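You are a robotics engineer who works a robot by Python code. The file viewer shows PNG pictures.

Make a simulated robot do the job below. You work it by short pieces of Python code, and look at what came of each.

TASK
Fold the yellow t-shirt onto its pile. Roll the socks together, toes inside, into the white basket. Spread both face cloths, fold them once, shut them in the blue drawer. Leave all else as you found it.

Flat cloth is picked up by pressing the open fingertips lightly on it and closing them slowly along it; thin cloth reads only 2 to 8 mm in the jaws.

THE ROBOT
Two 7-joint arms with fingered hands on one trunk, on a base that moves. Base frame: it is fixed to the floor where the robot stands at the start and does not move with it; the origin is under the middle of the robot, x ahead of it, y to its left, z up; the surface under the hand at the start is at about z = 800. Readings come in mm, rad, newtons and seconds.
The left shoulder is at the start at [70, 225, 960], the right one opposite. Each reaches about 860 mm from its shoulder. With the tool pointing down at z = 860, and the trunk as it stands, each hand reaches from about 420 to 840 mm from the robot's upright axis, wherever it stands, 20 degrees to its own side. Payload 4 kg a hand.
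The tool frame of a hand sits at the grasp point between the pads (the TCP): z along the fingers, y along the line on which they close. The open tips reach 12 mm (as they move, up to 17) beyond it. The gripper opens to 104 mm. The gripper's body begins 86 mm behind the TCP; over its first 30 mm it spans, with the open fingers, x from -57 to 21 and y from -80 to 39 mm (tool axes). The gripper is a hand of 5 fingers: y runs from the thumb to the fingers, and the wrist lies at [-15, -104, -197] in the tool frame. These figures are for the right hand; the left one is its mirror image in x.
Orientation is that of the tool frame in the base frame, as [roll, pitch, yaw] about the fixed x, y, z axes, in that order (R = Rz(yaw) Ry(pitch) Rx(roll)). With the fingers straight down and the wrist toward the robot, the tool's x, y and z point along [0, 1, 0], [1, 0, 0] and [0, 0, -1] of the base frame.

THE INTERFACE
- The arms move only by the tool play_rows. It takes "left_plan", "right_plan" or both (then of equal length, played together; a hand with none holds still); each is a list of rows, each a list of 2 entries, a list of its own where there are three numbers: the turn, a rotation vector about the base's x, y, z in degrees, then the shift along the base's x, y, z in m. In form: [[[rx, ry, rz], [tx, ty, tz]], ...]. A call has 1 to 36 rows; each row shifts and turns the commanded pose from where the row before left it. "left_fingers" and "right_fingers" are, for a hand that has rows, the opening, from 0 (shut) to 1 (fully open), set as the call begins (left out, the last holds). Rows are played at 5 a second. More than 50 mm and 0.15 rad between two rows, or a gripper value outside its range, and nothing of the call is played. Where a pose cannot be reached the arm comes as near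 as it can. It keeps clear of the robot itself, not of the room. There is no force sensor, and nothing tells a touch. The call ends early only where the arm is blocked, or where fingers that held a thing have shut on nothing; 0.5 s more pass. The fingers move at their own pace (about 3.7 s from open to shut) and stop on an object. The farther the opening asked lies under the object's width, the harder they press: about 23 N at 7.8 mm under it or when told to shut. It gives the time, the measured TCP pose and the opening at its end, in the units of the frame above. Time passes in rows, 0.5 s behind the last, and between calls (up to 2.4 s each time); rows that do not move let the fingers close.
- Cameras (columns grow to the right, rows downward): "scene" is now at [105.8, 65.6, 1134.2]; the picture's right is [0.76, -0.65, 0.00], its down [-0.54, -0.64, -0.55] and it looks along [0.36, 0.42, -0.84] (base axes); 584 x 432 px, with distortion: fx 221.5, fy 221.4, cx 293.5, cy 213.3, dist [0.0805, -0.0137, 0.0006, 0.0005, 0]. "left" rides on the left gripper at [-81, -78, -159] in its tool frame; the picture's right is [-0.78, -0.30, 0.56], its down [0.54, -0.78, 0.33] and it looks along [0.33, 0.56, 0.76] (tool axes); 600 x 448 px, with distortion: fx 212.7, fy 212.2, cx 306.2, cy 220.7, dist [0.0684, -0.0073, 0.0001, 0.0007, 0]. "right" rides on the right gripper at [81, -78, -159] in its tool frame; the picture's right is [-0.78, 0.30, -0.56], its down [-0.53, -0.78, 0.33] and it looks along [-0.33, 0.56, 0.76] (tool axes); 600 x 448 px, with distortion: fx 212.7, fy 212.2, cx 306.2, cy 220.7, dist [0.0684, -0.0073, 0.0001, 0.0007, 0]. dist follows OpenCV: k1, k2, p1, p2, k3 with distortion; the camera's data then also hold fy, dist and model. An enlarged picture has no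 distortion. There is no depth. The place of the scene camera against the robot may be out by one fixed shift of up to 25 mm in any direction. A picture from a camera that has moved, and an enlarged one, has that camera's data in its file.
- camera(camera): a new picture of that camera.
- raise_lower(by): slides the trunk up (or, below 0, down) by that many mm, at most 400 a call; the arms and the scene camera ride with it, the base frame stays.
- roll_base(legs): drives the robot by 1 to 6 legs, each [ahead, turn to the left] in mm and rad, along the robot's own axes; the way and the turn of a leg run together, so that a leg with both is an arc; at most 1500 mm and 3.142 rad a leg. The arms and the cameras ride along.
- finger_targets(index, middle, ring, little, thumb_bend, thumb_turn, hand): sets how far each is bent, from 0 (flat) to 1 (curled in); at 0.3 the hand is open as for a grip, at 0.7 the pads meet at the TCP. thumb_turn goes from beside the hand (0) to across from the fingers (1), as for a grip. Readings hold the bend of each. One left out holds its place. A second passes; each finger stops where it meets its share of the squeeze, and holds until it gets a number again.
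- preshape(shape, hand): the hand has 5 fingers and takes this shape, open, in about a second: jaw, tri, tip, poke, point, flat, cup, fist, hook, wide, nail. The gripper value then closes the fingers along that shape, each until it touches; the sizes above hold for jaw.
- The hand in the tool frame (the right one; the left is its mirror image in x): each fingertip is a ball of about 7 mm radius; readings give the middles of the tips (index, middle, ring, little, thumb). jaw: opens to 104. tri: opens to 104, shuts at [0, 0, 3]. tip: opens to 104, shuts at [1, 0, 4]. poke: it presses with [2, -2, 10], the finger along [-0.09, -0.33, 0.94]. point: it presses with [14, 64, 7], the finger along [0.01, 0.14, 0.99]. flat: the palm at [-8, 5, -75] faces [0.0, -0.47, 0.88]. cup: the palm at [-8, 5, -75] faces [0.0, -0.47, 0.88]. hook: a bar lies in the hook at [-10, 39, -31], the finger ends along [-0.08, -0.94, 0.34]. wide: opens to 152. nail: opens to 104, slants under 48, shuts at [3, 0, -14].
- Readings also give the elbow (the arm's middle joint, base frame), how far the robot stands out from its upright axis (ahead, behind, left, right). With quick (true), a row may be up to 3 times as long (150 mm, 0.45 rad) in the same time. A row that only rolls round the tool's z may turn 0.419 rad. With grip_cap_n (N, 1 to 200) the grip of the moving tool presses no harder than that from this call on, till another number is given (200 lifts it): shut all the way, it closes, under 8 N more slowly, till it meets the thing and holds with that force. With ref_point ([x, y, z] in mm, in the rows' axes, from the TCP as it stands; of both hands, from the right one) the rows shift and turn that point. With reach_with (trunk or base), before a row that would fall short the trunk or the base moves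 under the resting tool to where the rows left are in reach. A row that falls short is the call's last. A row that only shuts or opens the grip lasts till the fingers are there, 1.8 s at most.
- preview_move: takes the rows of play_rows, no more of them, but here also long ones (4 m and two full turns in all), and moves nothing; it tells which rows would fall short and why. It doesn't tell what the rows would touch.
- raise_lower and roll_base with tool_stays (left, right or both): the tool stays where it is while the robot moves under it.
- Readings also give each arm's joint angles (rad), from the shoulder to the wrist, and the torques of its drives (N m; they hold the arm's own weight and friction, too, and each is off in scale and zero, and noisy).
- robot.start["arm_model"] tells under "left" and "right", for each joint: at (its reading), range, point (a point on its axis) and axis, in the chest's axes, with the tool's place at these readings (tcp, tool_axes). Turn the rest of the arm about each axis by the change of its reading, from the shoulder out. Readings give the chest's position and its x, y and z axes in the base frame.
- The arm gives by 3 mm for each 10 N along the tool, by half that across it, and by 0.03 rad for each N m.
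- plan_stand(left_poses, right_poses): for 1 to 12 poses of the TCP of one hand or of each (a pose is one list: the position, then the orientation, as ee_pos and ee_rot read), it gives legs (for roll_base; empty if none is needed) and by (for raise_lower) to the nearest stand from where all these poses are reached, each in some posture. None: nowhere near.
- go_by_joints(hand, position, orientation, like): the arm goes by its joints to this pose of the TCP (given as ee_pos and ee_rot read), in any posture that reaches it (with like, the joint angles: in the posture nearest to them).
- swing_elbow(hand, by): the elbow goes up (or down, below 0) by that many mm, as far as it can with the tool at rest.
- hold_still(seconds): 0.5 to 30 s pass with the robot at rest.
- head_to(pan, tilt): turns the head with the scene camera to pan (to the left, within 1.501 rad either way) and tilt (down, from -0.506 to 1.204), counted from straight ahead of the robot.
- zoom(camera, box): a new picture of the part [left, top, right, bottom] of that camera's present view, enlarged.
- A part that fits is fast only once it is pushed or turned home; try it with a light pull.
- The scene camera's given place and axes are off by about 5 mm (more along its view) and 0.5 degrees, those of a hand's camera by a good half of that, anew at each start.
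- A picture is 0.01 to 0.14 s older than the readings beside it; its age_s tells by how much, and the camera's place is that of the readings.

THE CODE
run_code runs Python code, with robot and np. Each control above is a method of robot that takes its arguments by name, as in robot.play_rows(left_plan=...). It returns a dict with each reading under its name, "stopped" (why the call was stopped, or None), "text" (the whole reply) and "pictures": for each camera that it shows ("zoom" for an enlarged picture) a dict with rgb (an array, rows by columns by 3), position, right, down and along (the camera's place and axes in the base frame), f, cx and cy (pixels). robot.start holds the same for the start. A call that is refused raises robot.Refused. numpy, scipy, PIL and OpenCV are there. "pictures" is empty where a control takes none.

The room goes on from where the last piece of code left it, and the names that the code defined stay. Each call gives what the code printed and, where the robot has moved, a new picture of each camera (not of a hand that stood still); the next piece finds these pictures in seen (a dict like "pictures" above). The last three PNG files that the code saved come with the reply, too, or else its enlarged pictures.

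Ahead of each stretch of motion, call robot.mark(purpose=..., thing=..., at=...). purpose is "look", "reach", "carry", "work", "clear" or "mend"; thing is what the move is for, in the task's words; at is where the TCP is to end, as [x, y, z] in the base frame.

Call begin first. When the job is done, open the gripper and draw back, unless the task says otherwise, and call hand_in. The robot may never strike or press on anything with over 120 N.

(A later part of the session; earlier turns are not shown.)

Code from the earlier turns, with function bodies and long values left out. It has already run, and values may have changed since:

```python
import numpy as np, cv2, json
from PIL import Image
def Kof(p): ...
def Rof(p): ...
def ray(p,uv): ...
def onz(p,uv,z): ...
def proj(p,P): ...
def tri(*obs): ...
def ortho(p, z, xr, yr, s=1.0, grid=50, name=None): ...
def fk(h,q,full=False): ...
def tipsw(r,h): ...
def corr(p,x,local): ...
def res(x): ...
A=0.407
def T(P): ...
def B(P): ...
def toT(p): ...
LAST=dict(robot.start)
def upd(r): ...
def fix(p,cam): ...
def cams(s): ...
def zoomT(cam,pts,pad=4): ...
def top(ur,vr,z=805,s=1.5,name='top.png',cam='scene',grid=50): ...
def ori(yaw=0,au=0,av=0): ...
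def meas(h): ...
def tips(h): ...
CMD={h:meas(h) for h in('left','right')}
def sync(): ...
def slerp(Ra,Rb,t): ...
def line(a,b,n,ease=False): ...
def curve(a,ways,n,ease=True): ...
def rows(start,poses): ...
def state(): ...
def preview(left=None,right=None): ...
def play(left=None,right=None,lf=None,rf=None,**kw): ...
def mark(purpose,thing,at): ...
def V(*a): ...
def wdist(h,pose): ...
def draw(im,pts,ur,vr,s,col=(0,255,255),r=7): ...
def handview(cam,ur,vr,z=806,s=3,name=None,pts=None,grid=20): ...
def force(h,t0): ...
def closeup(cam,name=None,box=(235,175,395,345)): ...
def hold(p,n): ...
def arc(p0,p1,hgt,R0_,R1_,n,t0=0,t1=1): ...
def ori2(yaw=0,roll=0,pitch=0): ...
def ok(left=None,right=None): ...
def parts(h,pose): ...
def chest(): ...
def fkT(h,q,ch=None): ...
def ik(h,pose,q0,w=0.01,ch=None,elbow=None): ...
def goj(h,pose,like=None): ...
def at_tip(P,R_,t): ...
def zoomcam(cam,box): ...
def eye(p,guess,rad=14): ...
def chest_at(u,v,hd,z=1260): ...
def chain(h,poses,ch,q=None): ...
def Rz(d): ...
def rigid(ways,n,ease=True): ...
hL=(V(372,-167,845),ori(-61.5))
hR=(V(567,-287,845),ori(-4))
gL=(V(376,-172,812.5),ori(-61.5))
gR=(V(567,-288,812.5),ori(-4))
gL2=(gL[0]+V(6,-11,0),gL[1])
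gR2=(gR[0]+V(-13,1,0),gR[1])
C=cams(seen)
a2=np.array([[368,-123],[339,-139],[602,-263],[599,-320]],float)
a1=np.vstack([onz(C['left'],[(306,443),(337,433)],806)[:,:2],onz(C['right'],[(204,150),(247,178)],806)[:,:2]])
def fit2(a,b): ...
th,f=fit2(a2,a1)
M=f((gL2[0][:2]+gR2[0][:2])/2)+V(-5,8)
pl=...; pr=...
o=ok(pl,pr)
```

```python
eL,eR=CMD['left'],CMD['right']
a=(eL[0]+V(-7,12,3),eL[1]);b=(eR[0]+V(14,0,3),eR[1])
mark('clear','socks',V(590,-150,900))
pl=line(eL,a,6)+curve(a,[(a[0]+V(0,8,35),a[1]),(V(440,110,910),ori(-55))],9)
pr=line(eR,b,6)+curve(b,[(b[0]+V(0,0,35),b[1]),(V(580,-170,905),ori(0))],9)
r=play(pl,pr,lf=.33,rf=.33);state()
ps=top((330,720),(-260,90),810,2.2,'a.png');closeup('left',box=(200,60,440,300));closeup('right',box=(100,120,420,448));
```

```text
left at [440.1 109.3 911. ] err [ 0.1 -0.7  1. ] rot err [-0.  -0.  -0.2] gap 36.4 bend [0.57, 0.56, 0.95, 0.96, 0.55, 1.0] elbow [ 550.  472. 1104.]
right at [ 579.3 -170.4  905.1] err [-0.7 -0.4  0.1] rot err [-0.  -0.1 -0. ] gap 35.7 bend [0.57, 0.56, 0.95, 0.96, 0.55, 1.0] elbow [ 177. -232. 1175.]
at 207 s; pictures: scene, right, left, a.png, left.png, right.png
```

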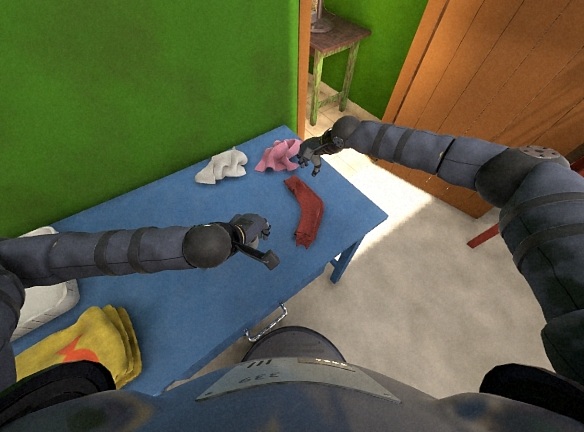

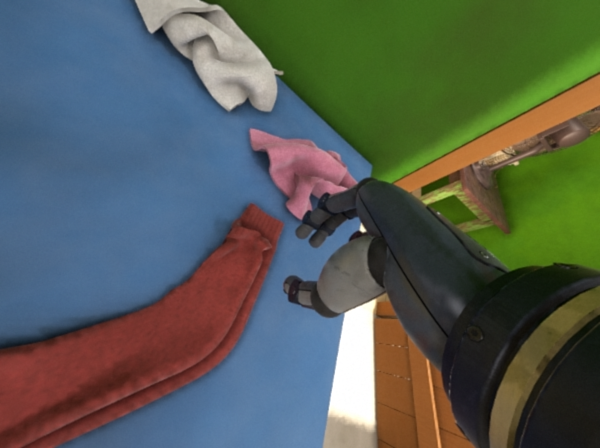

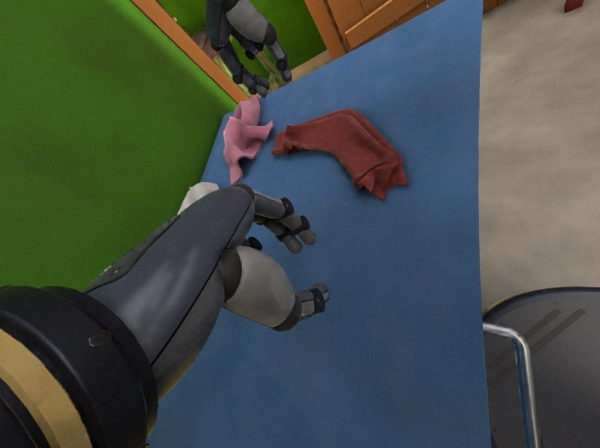

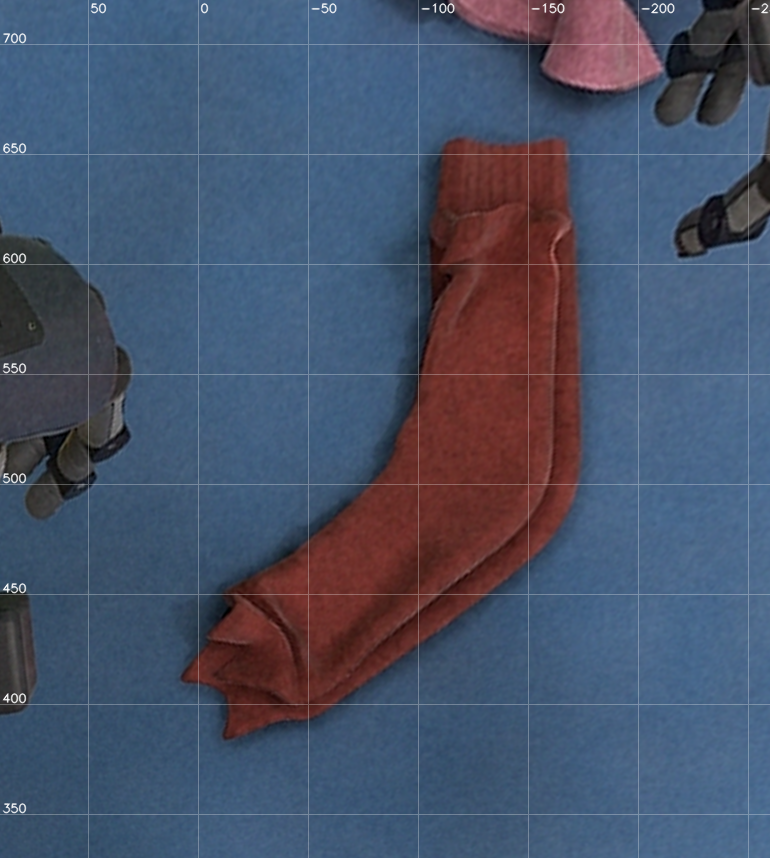

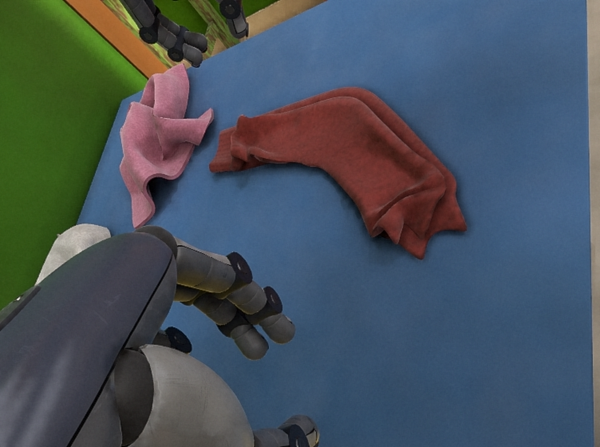

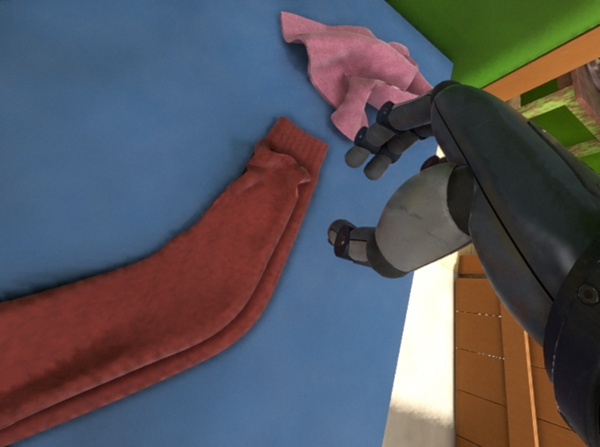

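```python
g=(V(501,-112,815),ori(-33))
pr=curve(CMD['right'],[(V(505,-115,850),ori(-31)),g],10)
pl=line(CMD['left'],(V(600,400,960),ori(-60)),10,True)
o=ok(pl,pr);print(o)
mark('reach','socks',g[0])
r=play(pl,pr,rf=.58);state();print(tips('right').round(1)[[0,1,4]])
slide=curve(g,[(V(500,-30,815),ori(-18)),(V(522,60,815),ori(22)),(V(500,150,815),ori(87))],26)
print(ok(None,slide))
mark('carry','socks',slide[-1][0])
r=play(None,slide[:8]);state()
ps=top((330,720),(-260,200),810,2,'a.png')
```

```text
['every row is in reach']
left at [600.3 399.8 960.3] err [ 0.3 -0.2  0.3] rot err [ 0.1 -0.1 -0. ] gap 36.4 bend [0.57, 0.56, 0.95, 0.96, 0.55, 1.0] elbow [ 404.  685. 1350.]
right at [ 500.7 -112.5  815.2] err [-0.3 -0.5  0.2] rot err [ 0.  -0.1  0. ] gap 59.2 bend [0.47, 0.46, 0.95, 0.96, 0.49, 1.0] elbow [ 148. -217. 1106.]
[[ 536.1 -125.   812.2]
 [ 527.7 -140.7  811.3]
 [ 468.6  -91.3  812.2]]
['every row is in reach']
left at [600.  399.5 960.3] err [-0.  -0.5  0.3] rot err [ 0.1 -0.1 -0. ] gap 36.4 bend [0.57, 0.56, 0.95, 0.96, 0.55, 1.0] elbow [ 403.  685. 1349.]
right at [507.3  14.8 815.7] err [-0.9 -0.6  0.7] rot err [0.1 0.1 0.2] gap 59.5 bend [0.47, 0.47, 0.95, 0.96, 0.48, 0.99] elbow [ 185. -196. 1113.]
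at 211 s; pictures: scene, right, left, a.png
```

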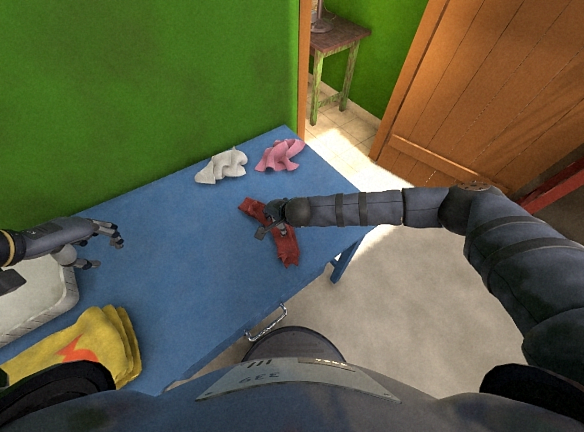

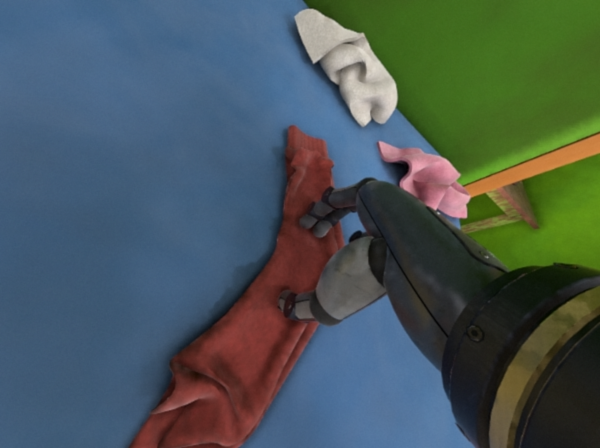

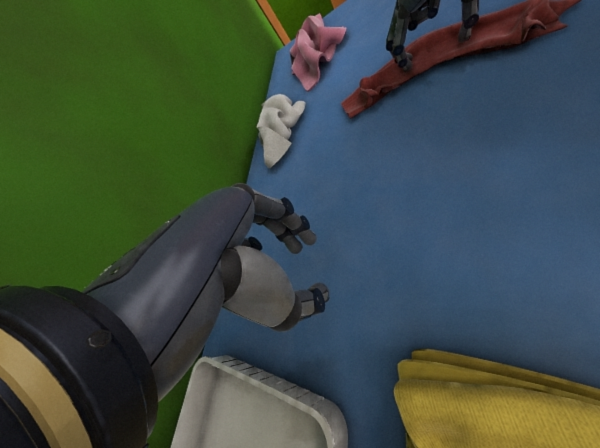

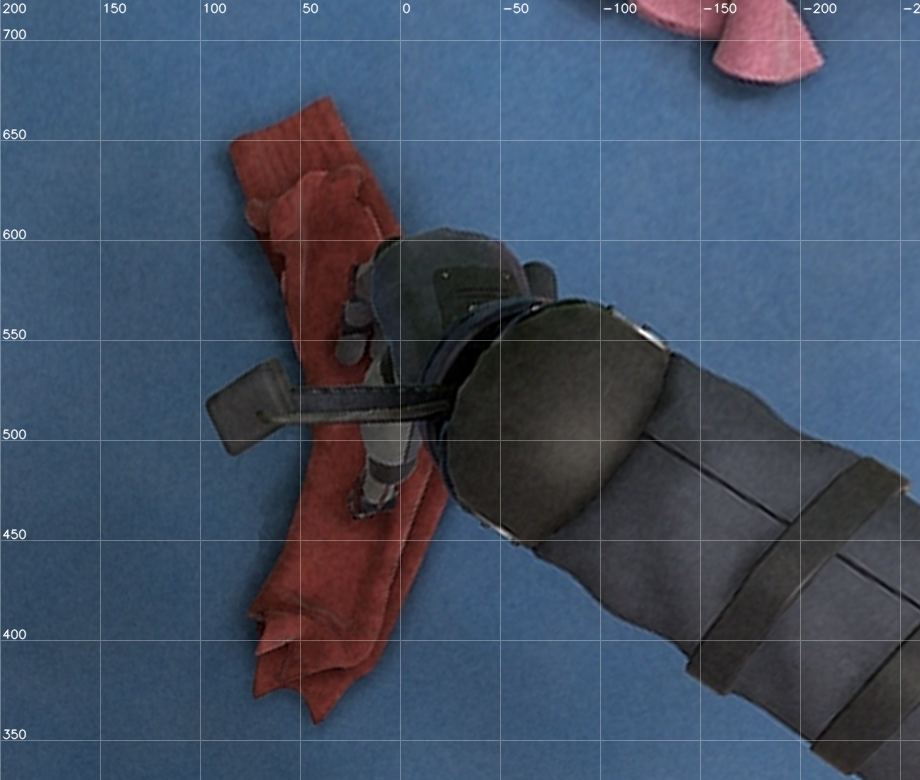

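```python
r=play(None,slide[8:]);state()
mark('clear','socks',V(490,110,880))
e=CMD['right']
r=play(None,curve(e,[(e[0]+V(0,0,30),e[1]),(V(485,100,885),ori(78))],6),rf=.4)
r=upd(robot.roll_base(legs=[[0,np.radians(38)]],tool_stays='both'));sync();state();print(T(LAST['robot x, y, heading'][:2]+[0]),np.degrees(LAST['robot x, y, heading'][2]-A))
ps=top((330,640),(-60,380),810,2.2,'a.png')
```

```text
left at [599.9 399.7 960.3] err [-0.1 -0.3  0.3] rot err [ 0.1 -0.1 -0. ] gap 36.4 bend [0.57, 0.56, 0.95, 0.96, 0.55, 1.0] elbow [ 404.  685. 1349.]
right at [499.  149.5 815.2] err [-1.  -0.5  0.2] rot err [ 0.1 -0.1  0.1] gap 44.2 bend [0.53, 0.53, 0.99, 1.0, 0.53, 1.0] elbow [ 258. -111. 1112.]
left at [602.7 387.6 960.5] err [0. 0. 0.] rot err [0. 0. 0.] gap 36.4 bend [0.57, 0.56, 0.95, 0.96, 0.55, 1.0] elbow [ 351.  707. 1127.]
right at [480.4  90.1 884.2] err [0. 0. 0.] rot err [0. 0. 0.] gap 40.2 bend [0.54, 0.54, 0.95, 0.96, 0.55, 1.0] elbow [ 301. -252. 1189.]
[ 77.3193476  258.18297482   0.        ] -0.057295779513079195
at 224 s; pictures: scene, right, left, a.png
```

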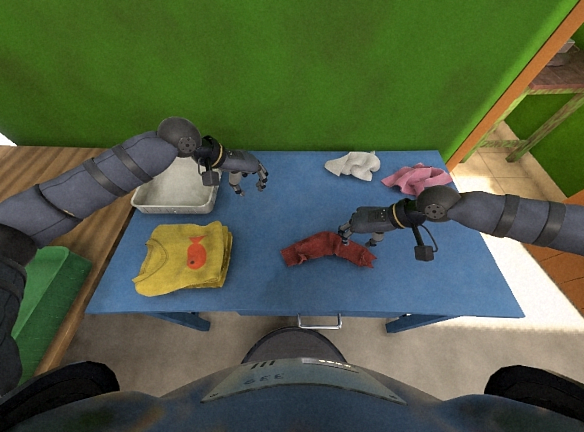

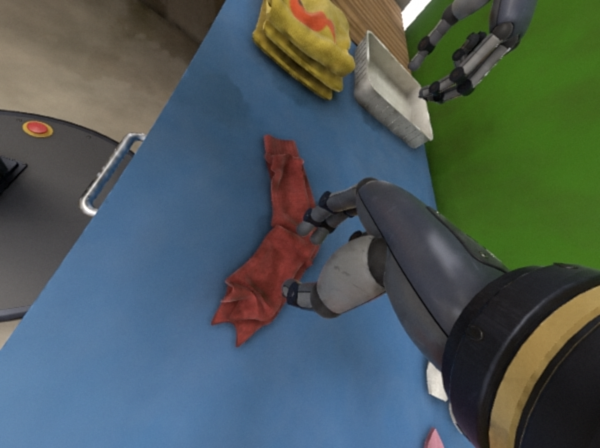

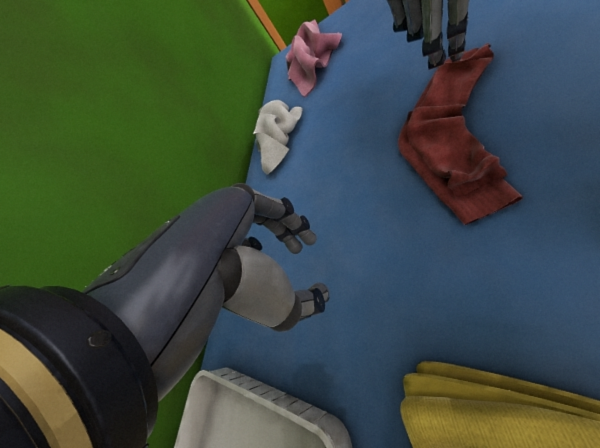

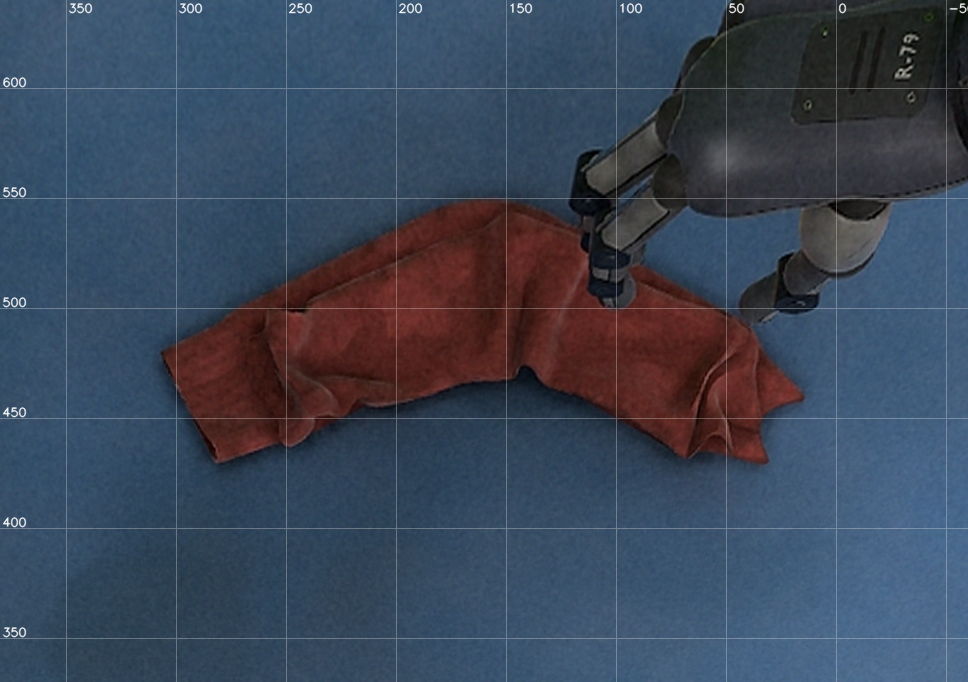

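```python
gR=(V(457,47,815),ori2(63,0,-6))
RL=ori2(-72,0,16);tL=(0,24,4)
sL0=at_tip((503,160,814),RL,tL);sL1=at_tip((478,235,814),RL,tL);sL2=at_tip((458,296,813.5),RL,tL);sL3=at_tip((455,318,850),RL,tL)
pr=curve(CMD['right'],[(gR[0]+V(0,0,30),gR[1]),gR],10)+hold(gR,5)
pl=curve(CMD['left'],[(sL0[0]+V(0,15,45),RL),sL0],15)
o=ok(pl,pr);print(o)
if o==['every row is in reach']:
    mark('reach','socks',gR[0])
    r=play(pl,pr,rf=.36,lf=.33);state();print(tips('right').round(1)[[0,1,4]],tips('left').round(1)[[0,1,4]])
    mark('work','socks',sL3[0])
    pl=curve(sL0,[sL1,sL2,sL3],14)
    r=play(pl,None);state()
    ps=top((330,640),(-60,380),810,2.2,'a.png');closeup('right',box=(190,130,400,380));
```

```text
['every row is in reach']
left at [496.5 180.6 824.3] err [ 0.3 -0.3 -0.2] rot err [-0.1 -0.   0. ] gap 36.4 bend [0.57, 0.56, 0.95, 0.96, 0.55, 1.0] elbow [ 404.  526. 1057.]
right at [457.1  47.6 815.2] err [0.1 0.6 0.2] rot err [-0.1  0.2 -0.2] gap 38.2 bend [0.56, 0.56, 0.95, 0.96, 0.54, 1.0] elbow [ 253. -269. 1176.]
[[462.   73.4 814.2]
 [477.1  66.2 813.3]
 [444.9  24.8 810.3]] [[495.6 157.5 814.3]
 [512.5 161.6 813.8]
 [488.7 203.5 828.9]]
left at [448.6 338.8 860.8] err [ 0.4 -0.1  0.3] rot err [-0.2 -0.1  0. ] gap 34.9 bend [0.57, 0.56, 0.95, 0.96, 0.57, 1.0] elbow [ 350.  682. 1091.]
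right at [457.   47.6 815.2] err [-0.   0.6  0.2] rot err [-0.1  0.2 -0.2] gap 37.4 bend [0.56, 0.56, 0.95, 0.96, 0.55, 1.0] elbow [ 253. -269. 1176.]
at 232 s; pictures: scene, right, left, a.png, right.png
```

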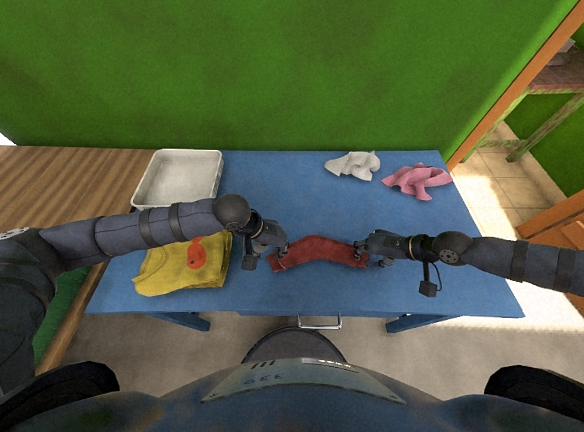

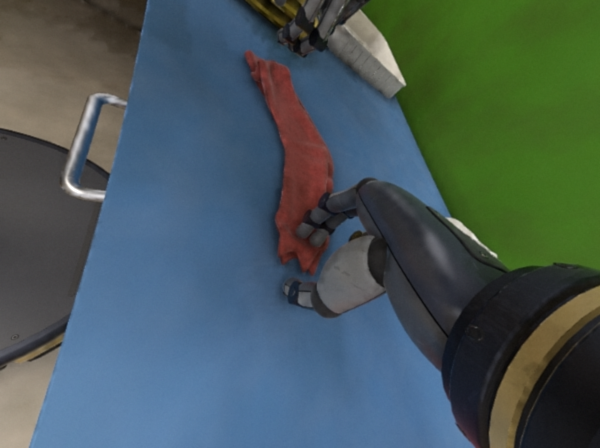

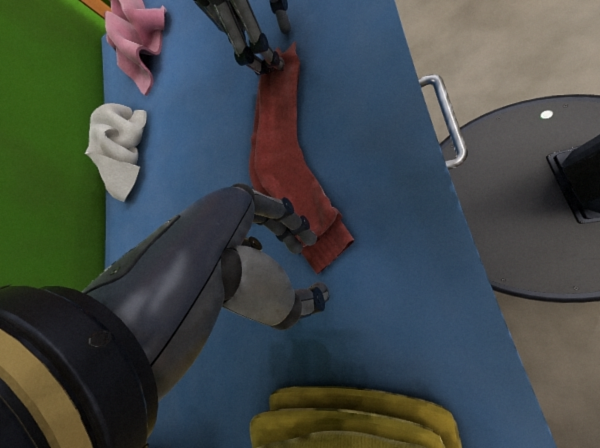

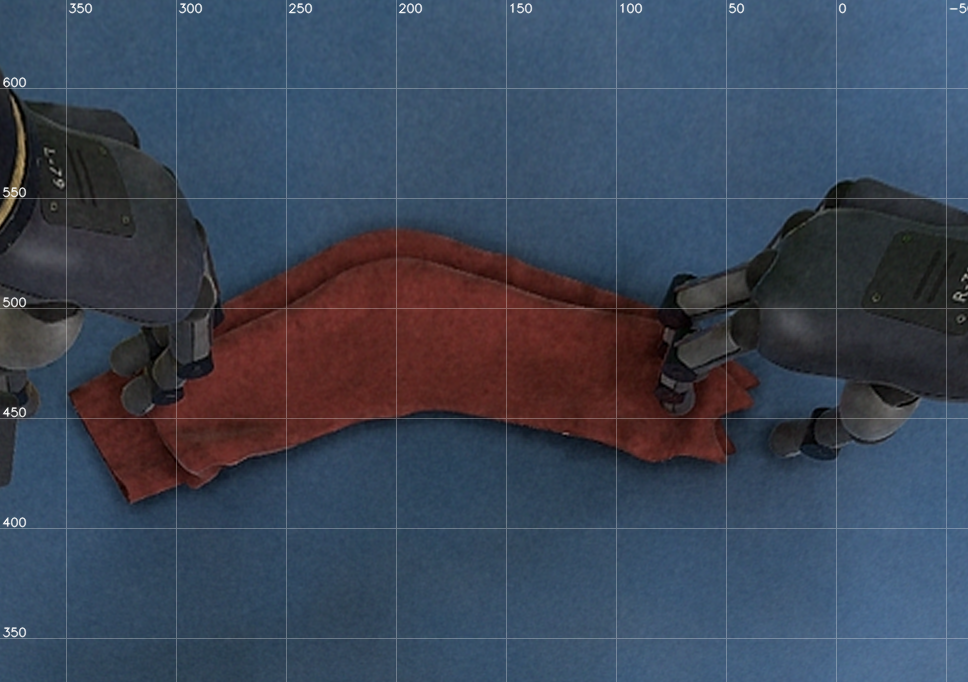

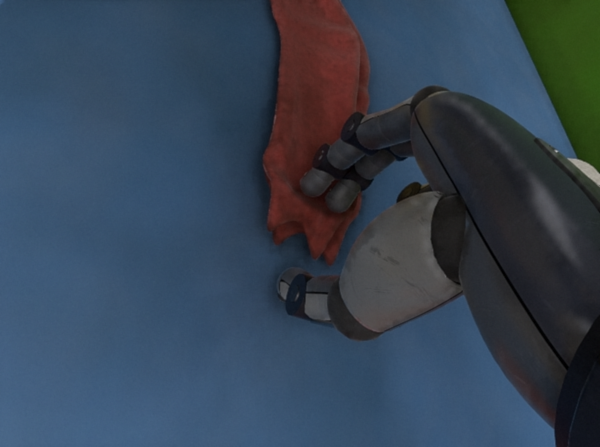

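```python
O=ori2(75,0,-6);gR=(V(460,55,811.5),O)
mark('work','socks',gR[0])
pr=curve(CMD['right'],[(V(459,53,819),ori2(72,0,-6)),gR],5)
pl=line(CMD['left'],(V(600,330,900),ori(-100)),13,True)
r=play(pl[:5],pr)
gR2=(gR[0]+V(4.5,17,0),O)
r=play(pl[5:]+hold(pl[-1],2),line(gR,gR2,7)+hold(gR2,3),rf=0,grip_cap_n=8);state();print(tips('right').round(1)[[0,1,4]])
closeup('right',box=(230,190,370,330));p=zoomT('left',[V(420,40,800),V(510,110,850),V(420,110,800),V(510,40,850)]);Image.fromarray(p['rgb']).save('left.png')
p=zoomT('scene',[V(420,20,800),V(510,130,850),V(420,130,800),V(510,20,850)]);Image.fromarray(p['rgb']).save('a.png')
```

```text
left at [599.2 329.8 899.9] err [-0.8 -0.2 -0.1] rot err [-0.1  0.   0.2] gap 34.9 bend [0.57, 0.56, 0.95, 0.96, 0.57, 1.0] elbow [ 399.  636. 1111.]
right at [465.   73.5 814.8] err [0.5 1.5 3.3] rot err [-0.  -0.1  0.2] gap 0.0 bend [0.71, 0.71, 0.98, 0.99, 0.7, 1.0] elbow [ 284. -254. 1167.]
[[458.6  76.1 812.9]
 [474.6  73.3 810.7]
 [461.5  62.9 808.8]]
at 236 s; pictures: scene, right, left, right.png, left.png, a.png
```

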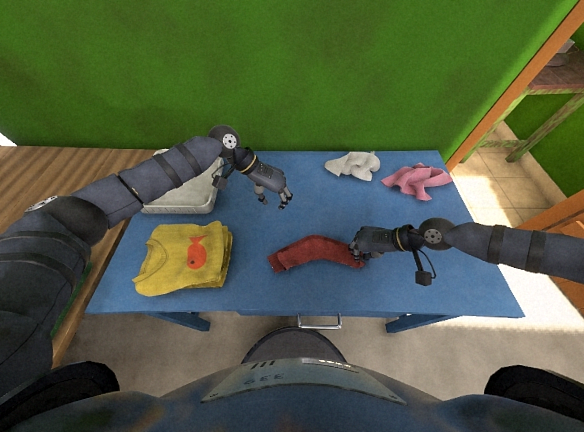

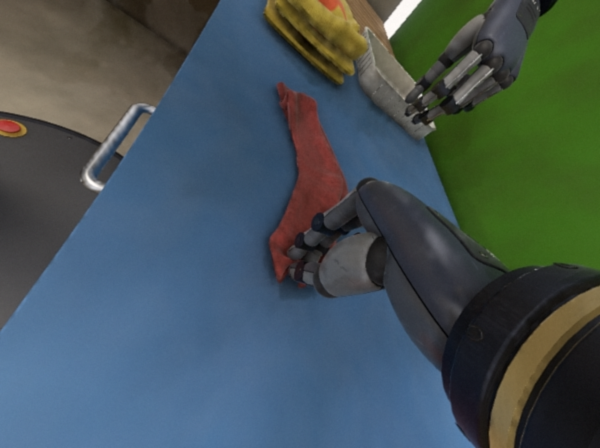

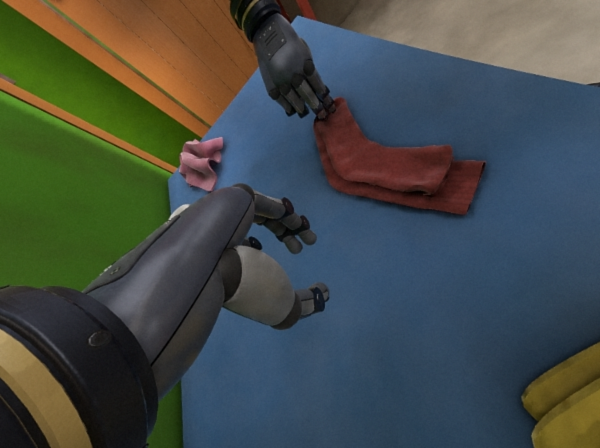

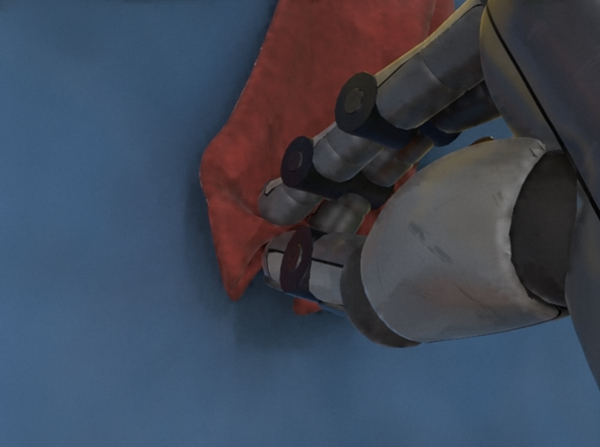

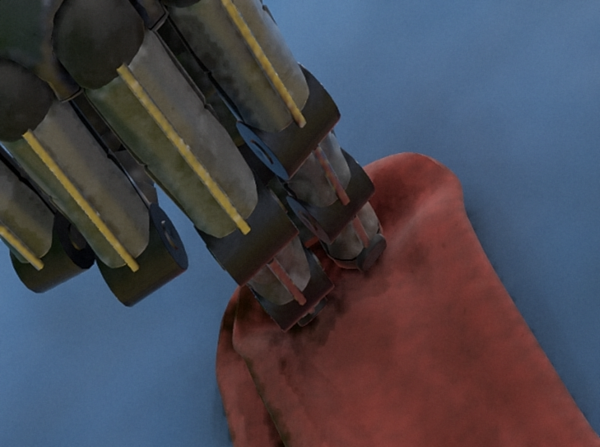

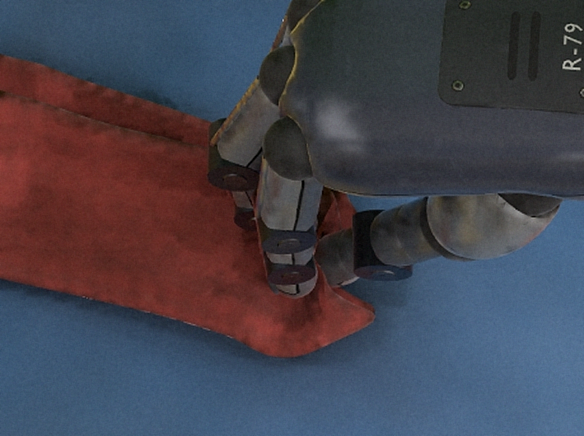

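```python
e=(V(470,92,838),ori2(75,0,45))
pr=curve(CMD['right'],[(V(466,77,826),ori2(75,0,14)),e],9)
print(ok(None,pr))
mark('work','socks',e[0])
r=play(None,pr);state()
def views(c,h=45,names=('a','left','right')):
    pts=[V(c[0]+a*h,c[1]+b*h*1.3,z) for a in(-1,1) for b in(-1,1) for z in(800,865)]
    out={}
    for cam,n in zip(('scene','left','right'),names):
        try:
            p=zoomT(cam,pts);Image.fromarray(p['rgb']).save(n+'.png');out[cam]=p
        except Exception as ex: print(cam,ex)
    return out
W=views((470,90))
```

```text
['every row is in reach']
left at [599.6 329.8 899.7] err [-0.4 -0.2 -0.3] rot err [-0.1  0.   0.2] gap 34.9 bend [0.57, 0.56, 0.95, 0.96, 0.57, 1.0] elbow [ 399.  636. 1111.]
right at [470.1  92.8 838.3] err [0.1 0.8 0.3] rot err [ 0.1 -0.4 -0.1] gap 0.0 bend [0.71, 0.71, 1.0, 1.0, 0.7, 1.0] elbow [ 426. -125. 1173.]
at 238 s; pictures: scene, right, a.png, left.png, right.png
```

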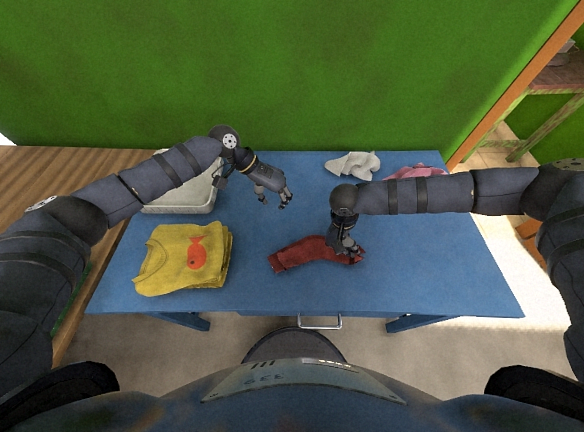

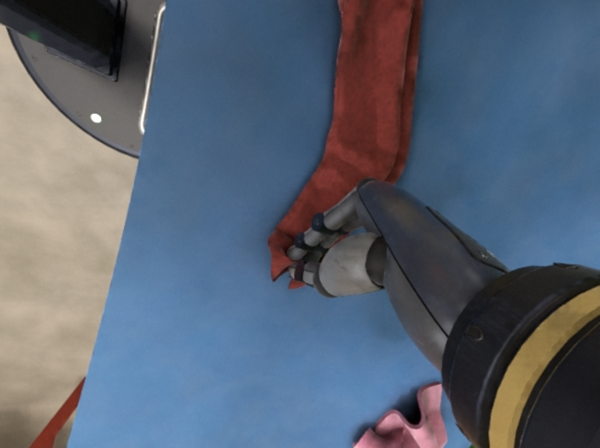

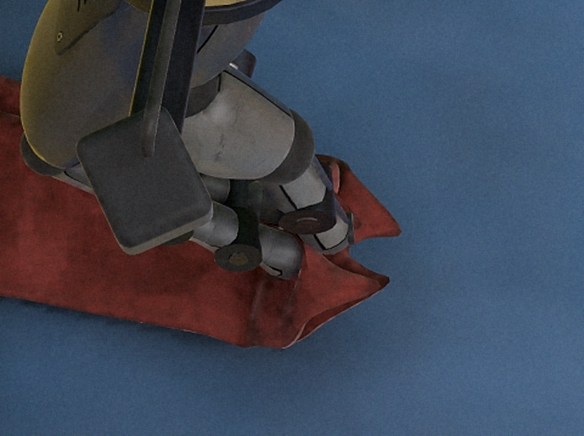

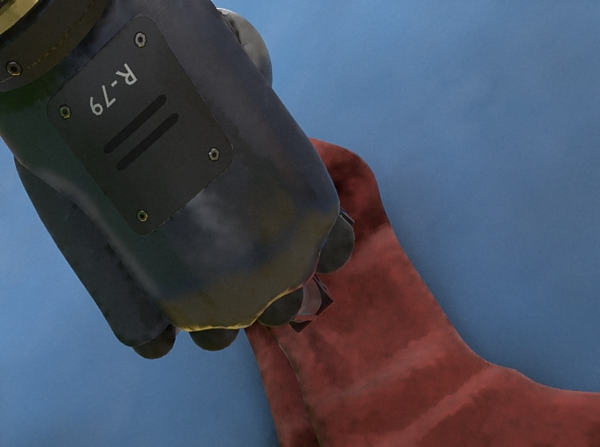

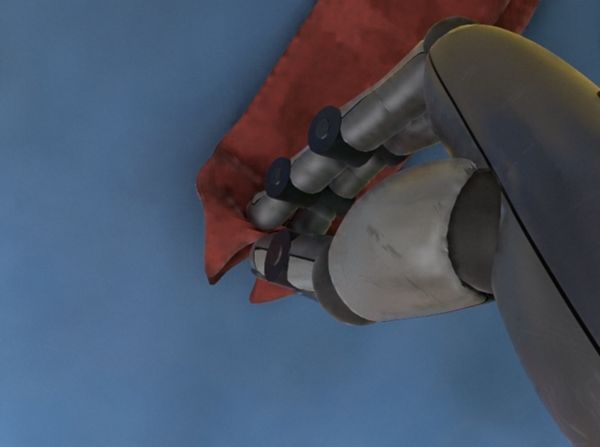

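```python
D=V(np.cos(np.radians(75)),np.sin(np.radians(75)),0)
e=(V(476,116,842),ori2(77,0,70))
pr=line(CMD['right'],e,6,True);print(ok(None,pr),parts('right',e))
r=play(None,pr);state()
W=views((470,105))
```

```text
['every row is in reach'] {'cam': array([425., 254., 970.]), 'wrist': array([ 531.,  288., 1053.])}
left at [599.7 330.  899.6] err [-0.3 -0.  -0.4] rot err [-0.1  0.   0.2] gap 34.9 bend [0.57, 0.56, 0.95, 0.96, 0.57, 1.0] elbow [ 399.  636. 1111.]
right at [476.2 117.3 842.4] err [0.2 1.3 0.4] rot err [-0.2 -0.2  0.3] gap 0.0 bend [0.71, 0.71, 1.0, 1.0, 0.7, 1.0] elbow [ 460.   -8. 1152.]
at 240 s; pictures: scene, right, a.png, left.png, right.png
```

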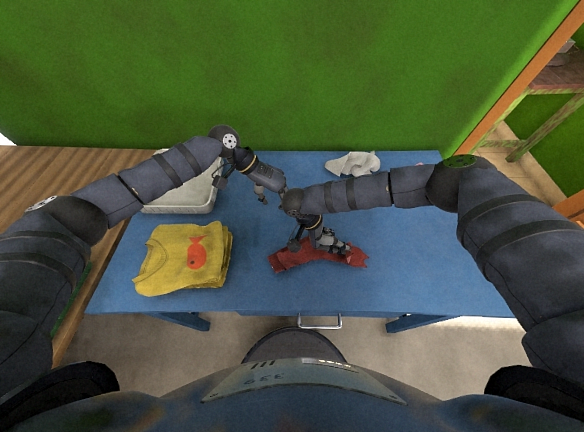

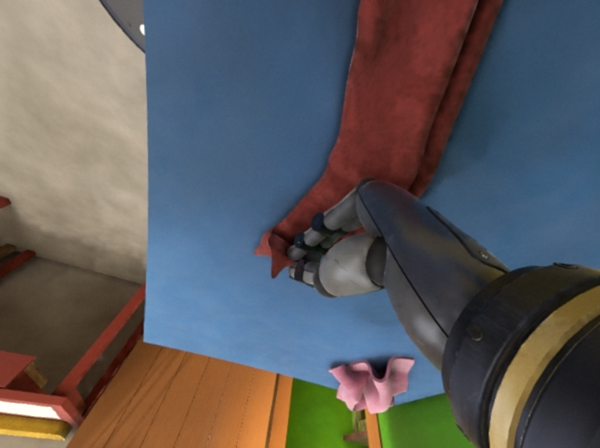

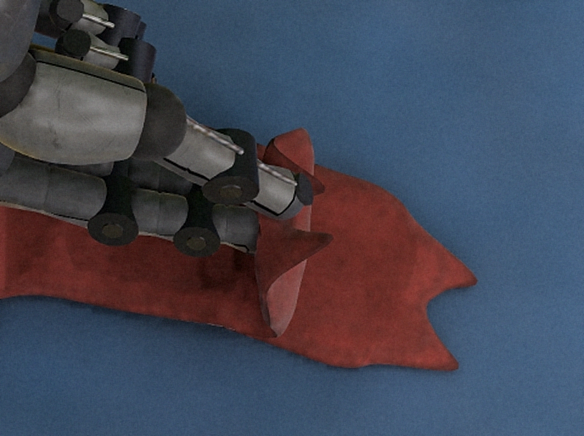

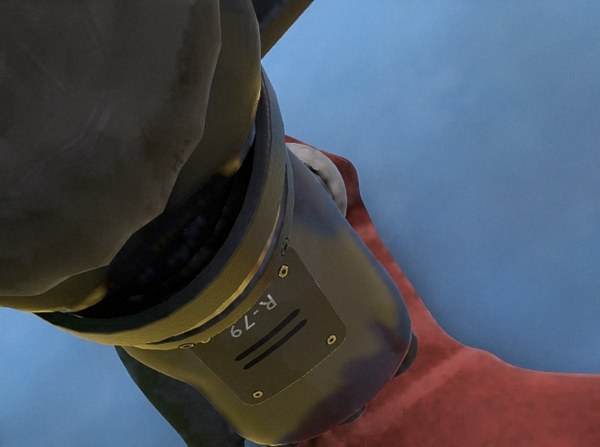

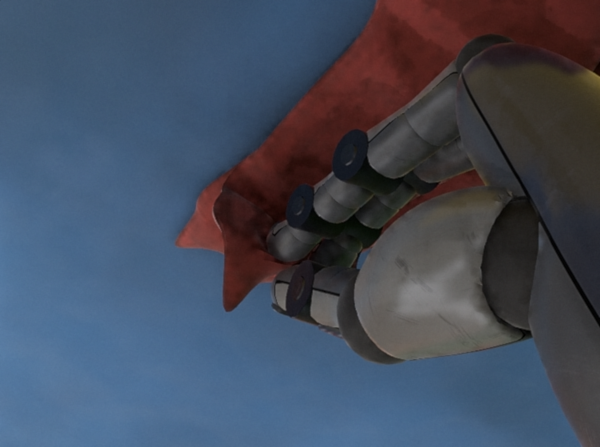

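```python
P,R_=meas('right')
for n,a,b in(('DIP',(196,243),(298,207)),('PIP',(111,229),(350,155)),('thumbIP',(231,190),(297,290)),('horn',(332,238),(228,310)),('botHorn',(458,369),(176,244)),('side',(273,336),(225,180))):
    X,e=tri((W['scene'],a),(W['right'],b));print(n,X,e,(R_.T@(X-P)).round())
```

```text
DIP [461.5 131.7 840.3] [2.1, 2.1] [18.  6. -9.]
PIP [466.3 157.2 839.1] [2.0, 2.0] [ 18.  16. -33.]
thumbIP [467.4 125.3 866.1] [1.8, 1.8] [ 10. -20. -14.]
horn [455.8  95.  858.4] [1.9, 1.9] [ 15. -24.  19.]
botHorn [436.6  43.9 798.3] [1.7, 1.7] [23. 14. 90.]
side [441.3 104.9 813. ] [1.4, 1.4] [31. 21. 29.]
at 240 s; pictures: none, as the robot has not moved
```

```python
e=(V(474,108,832),ori2(77,0,72))
r=play(None,line(CMD['right'],e,4,True));state()
mark('clear','socks',V(470,90,885))
x=(V(468,90,882),ori2(76,0,15))
pr=hold(e,2)+curve(e,[(V(478,126,836),ori2(77,0,68)),(V(479,128,862),ori2(77,0,52)),x],13)
print(ok(None,pr))
r=play(None,pr,rf=.3);state()
W=views((470,90))
```

```text
left at [599.5 330.  899.6] err [-0.5  0.  -0.4] rot err [-0.1  0.   0.2] gap 34.9 bend [0.57, 0.56, 0.95, 0.96, 0.57, 1.0] elbow [ 399.  636. 1111.]
right at [474.5 109.4 832.5] err [0.5 1.4 0.5] rot err [ 0.1 -0.1  0.1] gap 0.0 bend [0.71, 0.71, 1.0, 1.0, 0.7, 1.0] elbow [ 457.   -5. 1146.]
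['every row is in reach']
left at [599.6 329.5 900.1] err [-0.4 -0.5  0.1] rot err [-0.1  0.   0.2] gap 34.9 bend [0.57, 0.56, 0.95, 0.96, 0.57, 1.0] elbow [ 401.  636. 1114.]
right at [468.3  90.7 882.8] err [0.3 0.7 0.8] rot err [ 0.1 -0.2  0.1] gap 32.7 bend [0.58, 0.58, 0.95, 0.97, 0.58, 1.0] elbow [ 340. -228. 1192.]
at 245 s; pictures: scene, right, a.png, left.png, right.png
```

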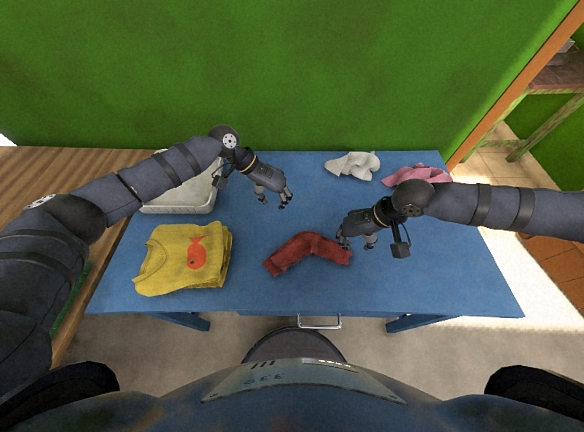

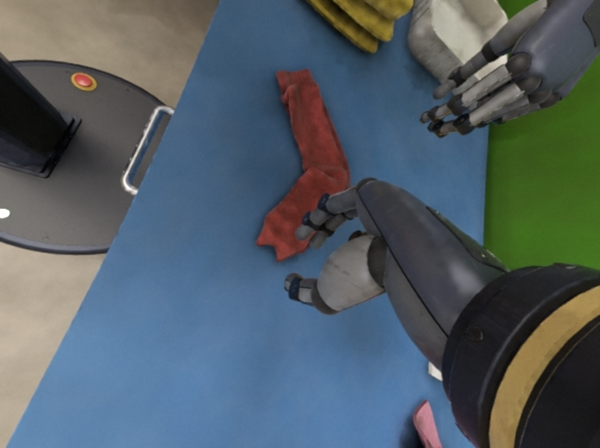

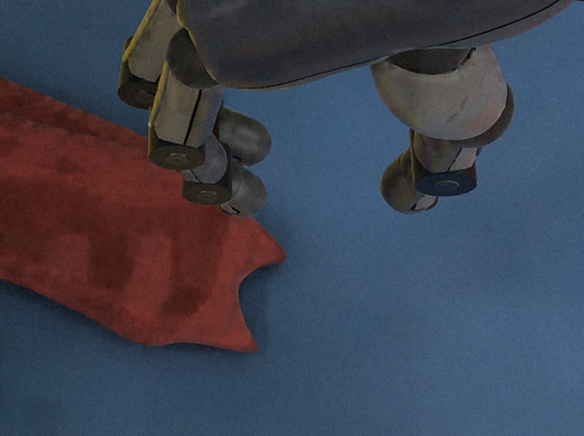

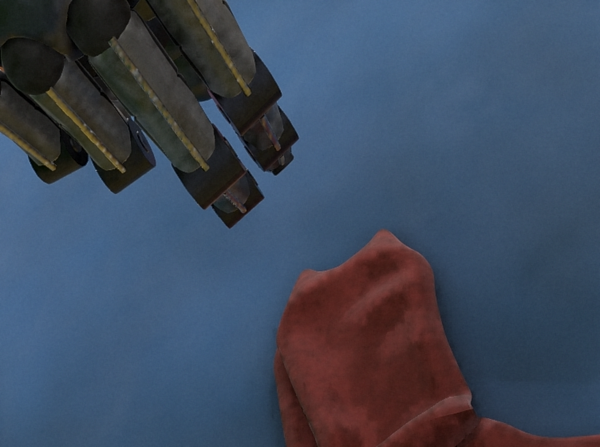

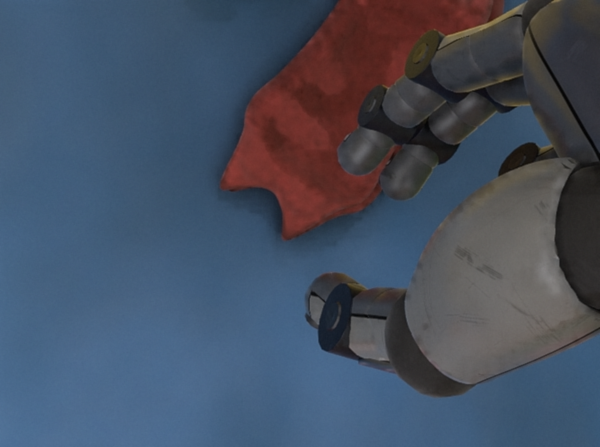

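```python
ps=top((330,640),(-20,400),810,2.3,'a.png')
p=zoomT('left',[V(u,v,z) for u in(390,560) for v in(60,370) for z in(800,830)]);Image.fromarray(p['rgb']).save('left.png')
p=zoomT('right',[V(u,v,z) for u in(390,560) for v in(60,370) for z in(800,830)]);Image.fromarray(p['rgb']).save('right.png')
```

```text
at 245 s; pictures: a.png, left.png, right.png
```

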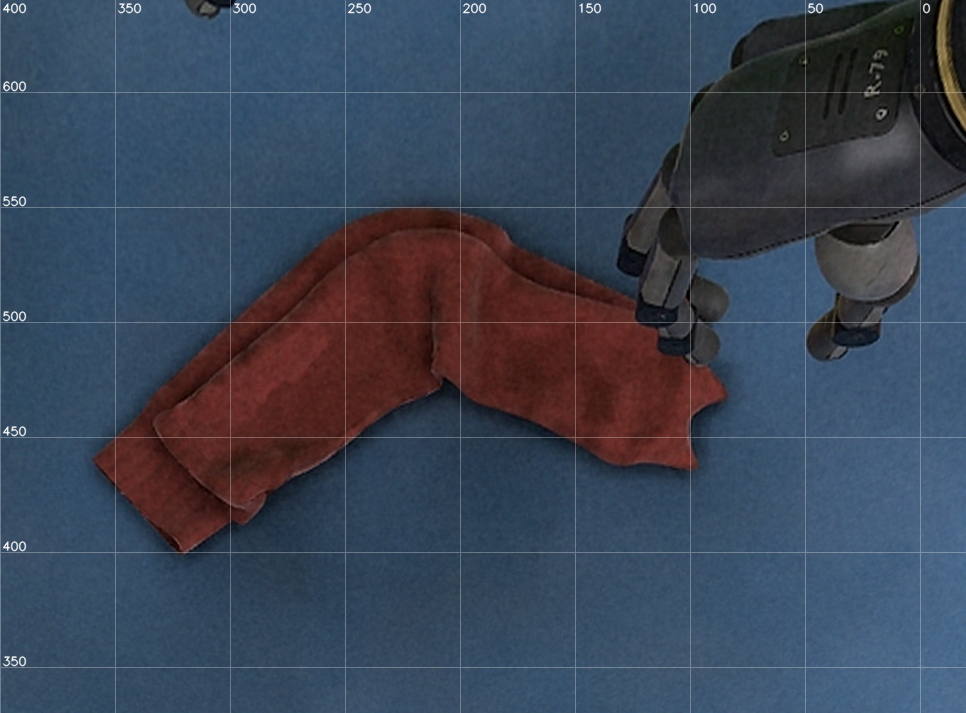

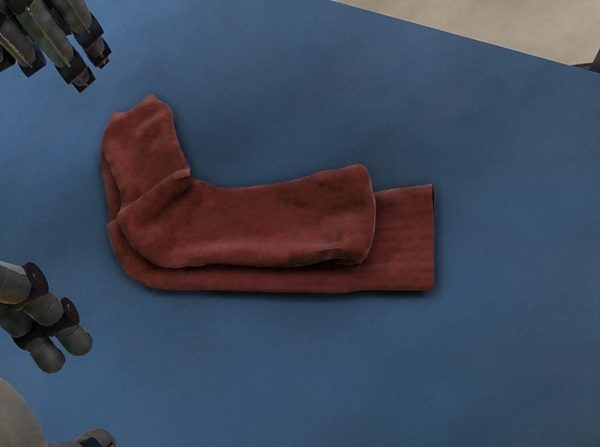

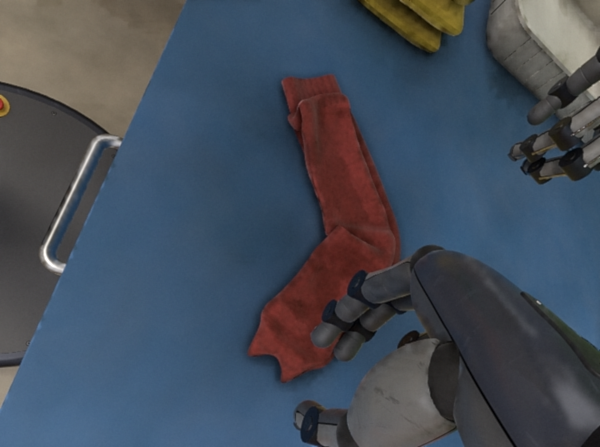

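```python
O=ori2(70,0,0);gR=(V(469.5,134,812.5),O)
RL=ori2(-70,0,12);tL=(0,24,4)
sL0=at_tip((493,255,813),RL,tL);sL1=at_tip((486,300,813),RL,tL);sL2=at_tip((470,345,813.5),RL,tL);sL3=at_tip((470,352,860),RL,tL)
pr=curve(CMD['right'],[(gR[0]+V(0,0,30),O),gR],9)+hold(gR,3)
pl=curve(CMD['left'],[(sL0[0]+V(0,15,45),RL),sL0],12)
o=ok(pl,pr);print(o)
if o==['every row is in reach']:
    mark('mend','socks',gR[0])
    r=play(pl,pr,rf=.34);state();print(tips('right').round(1)[[0,1,4]],tips('left').round(1)[[0,1,4]])
    pl=curve(sL0,[sL1,sL2,sL3,(V(600,375,895),ori(-105))],22);print(ok(pl))
    r=play(pl,None);state()
    ps=top((330,640),(-20,400),810,2.3,'a.png');closeup('right',box=(190,130,400,380));
```

```text
['every row is in reach']
left at [484.3 276.2 821.5] err [-0.9 -0.  -0.4] rot err [-0.2 -0.1 -0. ] gap 34.9 bend [0.57, 0.56, 0.95, 0.96, 0.57, 1.0] elbow [ 371.  630. 1066.]
right at [469.7 135.7 814.8] err [0.2 1.7 2.3] rot err [ 0.1 -0.3 -0.1] gap 34.0 bend [0.57, 0.57, 0.95, 0.97, 0.56, 1.0] elbow [ 324. -221. 1142.]
[[469.2 161.  810.7]
 [486.9 155.2 811.3]
 [461.2 110.9 811.5]] [[484.3 252.5 813.1]
 [501.2 257.2 812.7]
 [475.6 299.2 824.4]]
['every row is in reach']
left at [600.4 375.  894.9] err [ 0.4 -0.  -0.1] rot err [-0.3  0.1  0.1] gap 34.9 bend [0.57, 0.56, 0.95, 0.96, 0.57, 1.0] elbow [ 394.  657. 1126.]
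right at [469.5 135.7 814.9] err [-0.   1.7  2.4] rot err [ 0.2 -0.3 -0. ] gap 34.8 bend [0.56, 0.56, 0.95, 0.97, 0.56, 1.0] elbow [ 323. -222. 1142.]
at 253 s; pictures: scene, right, left, a.png, right.png
```

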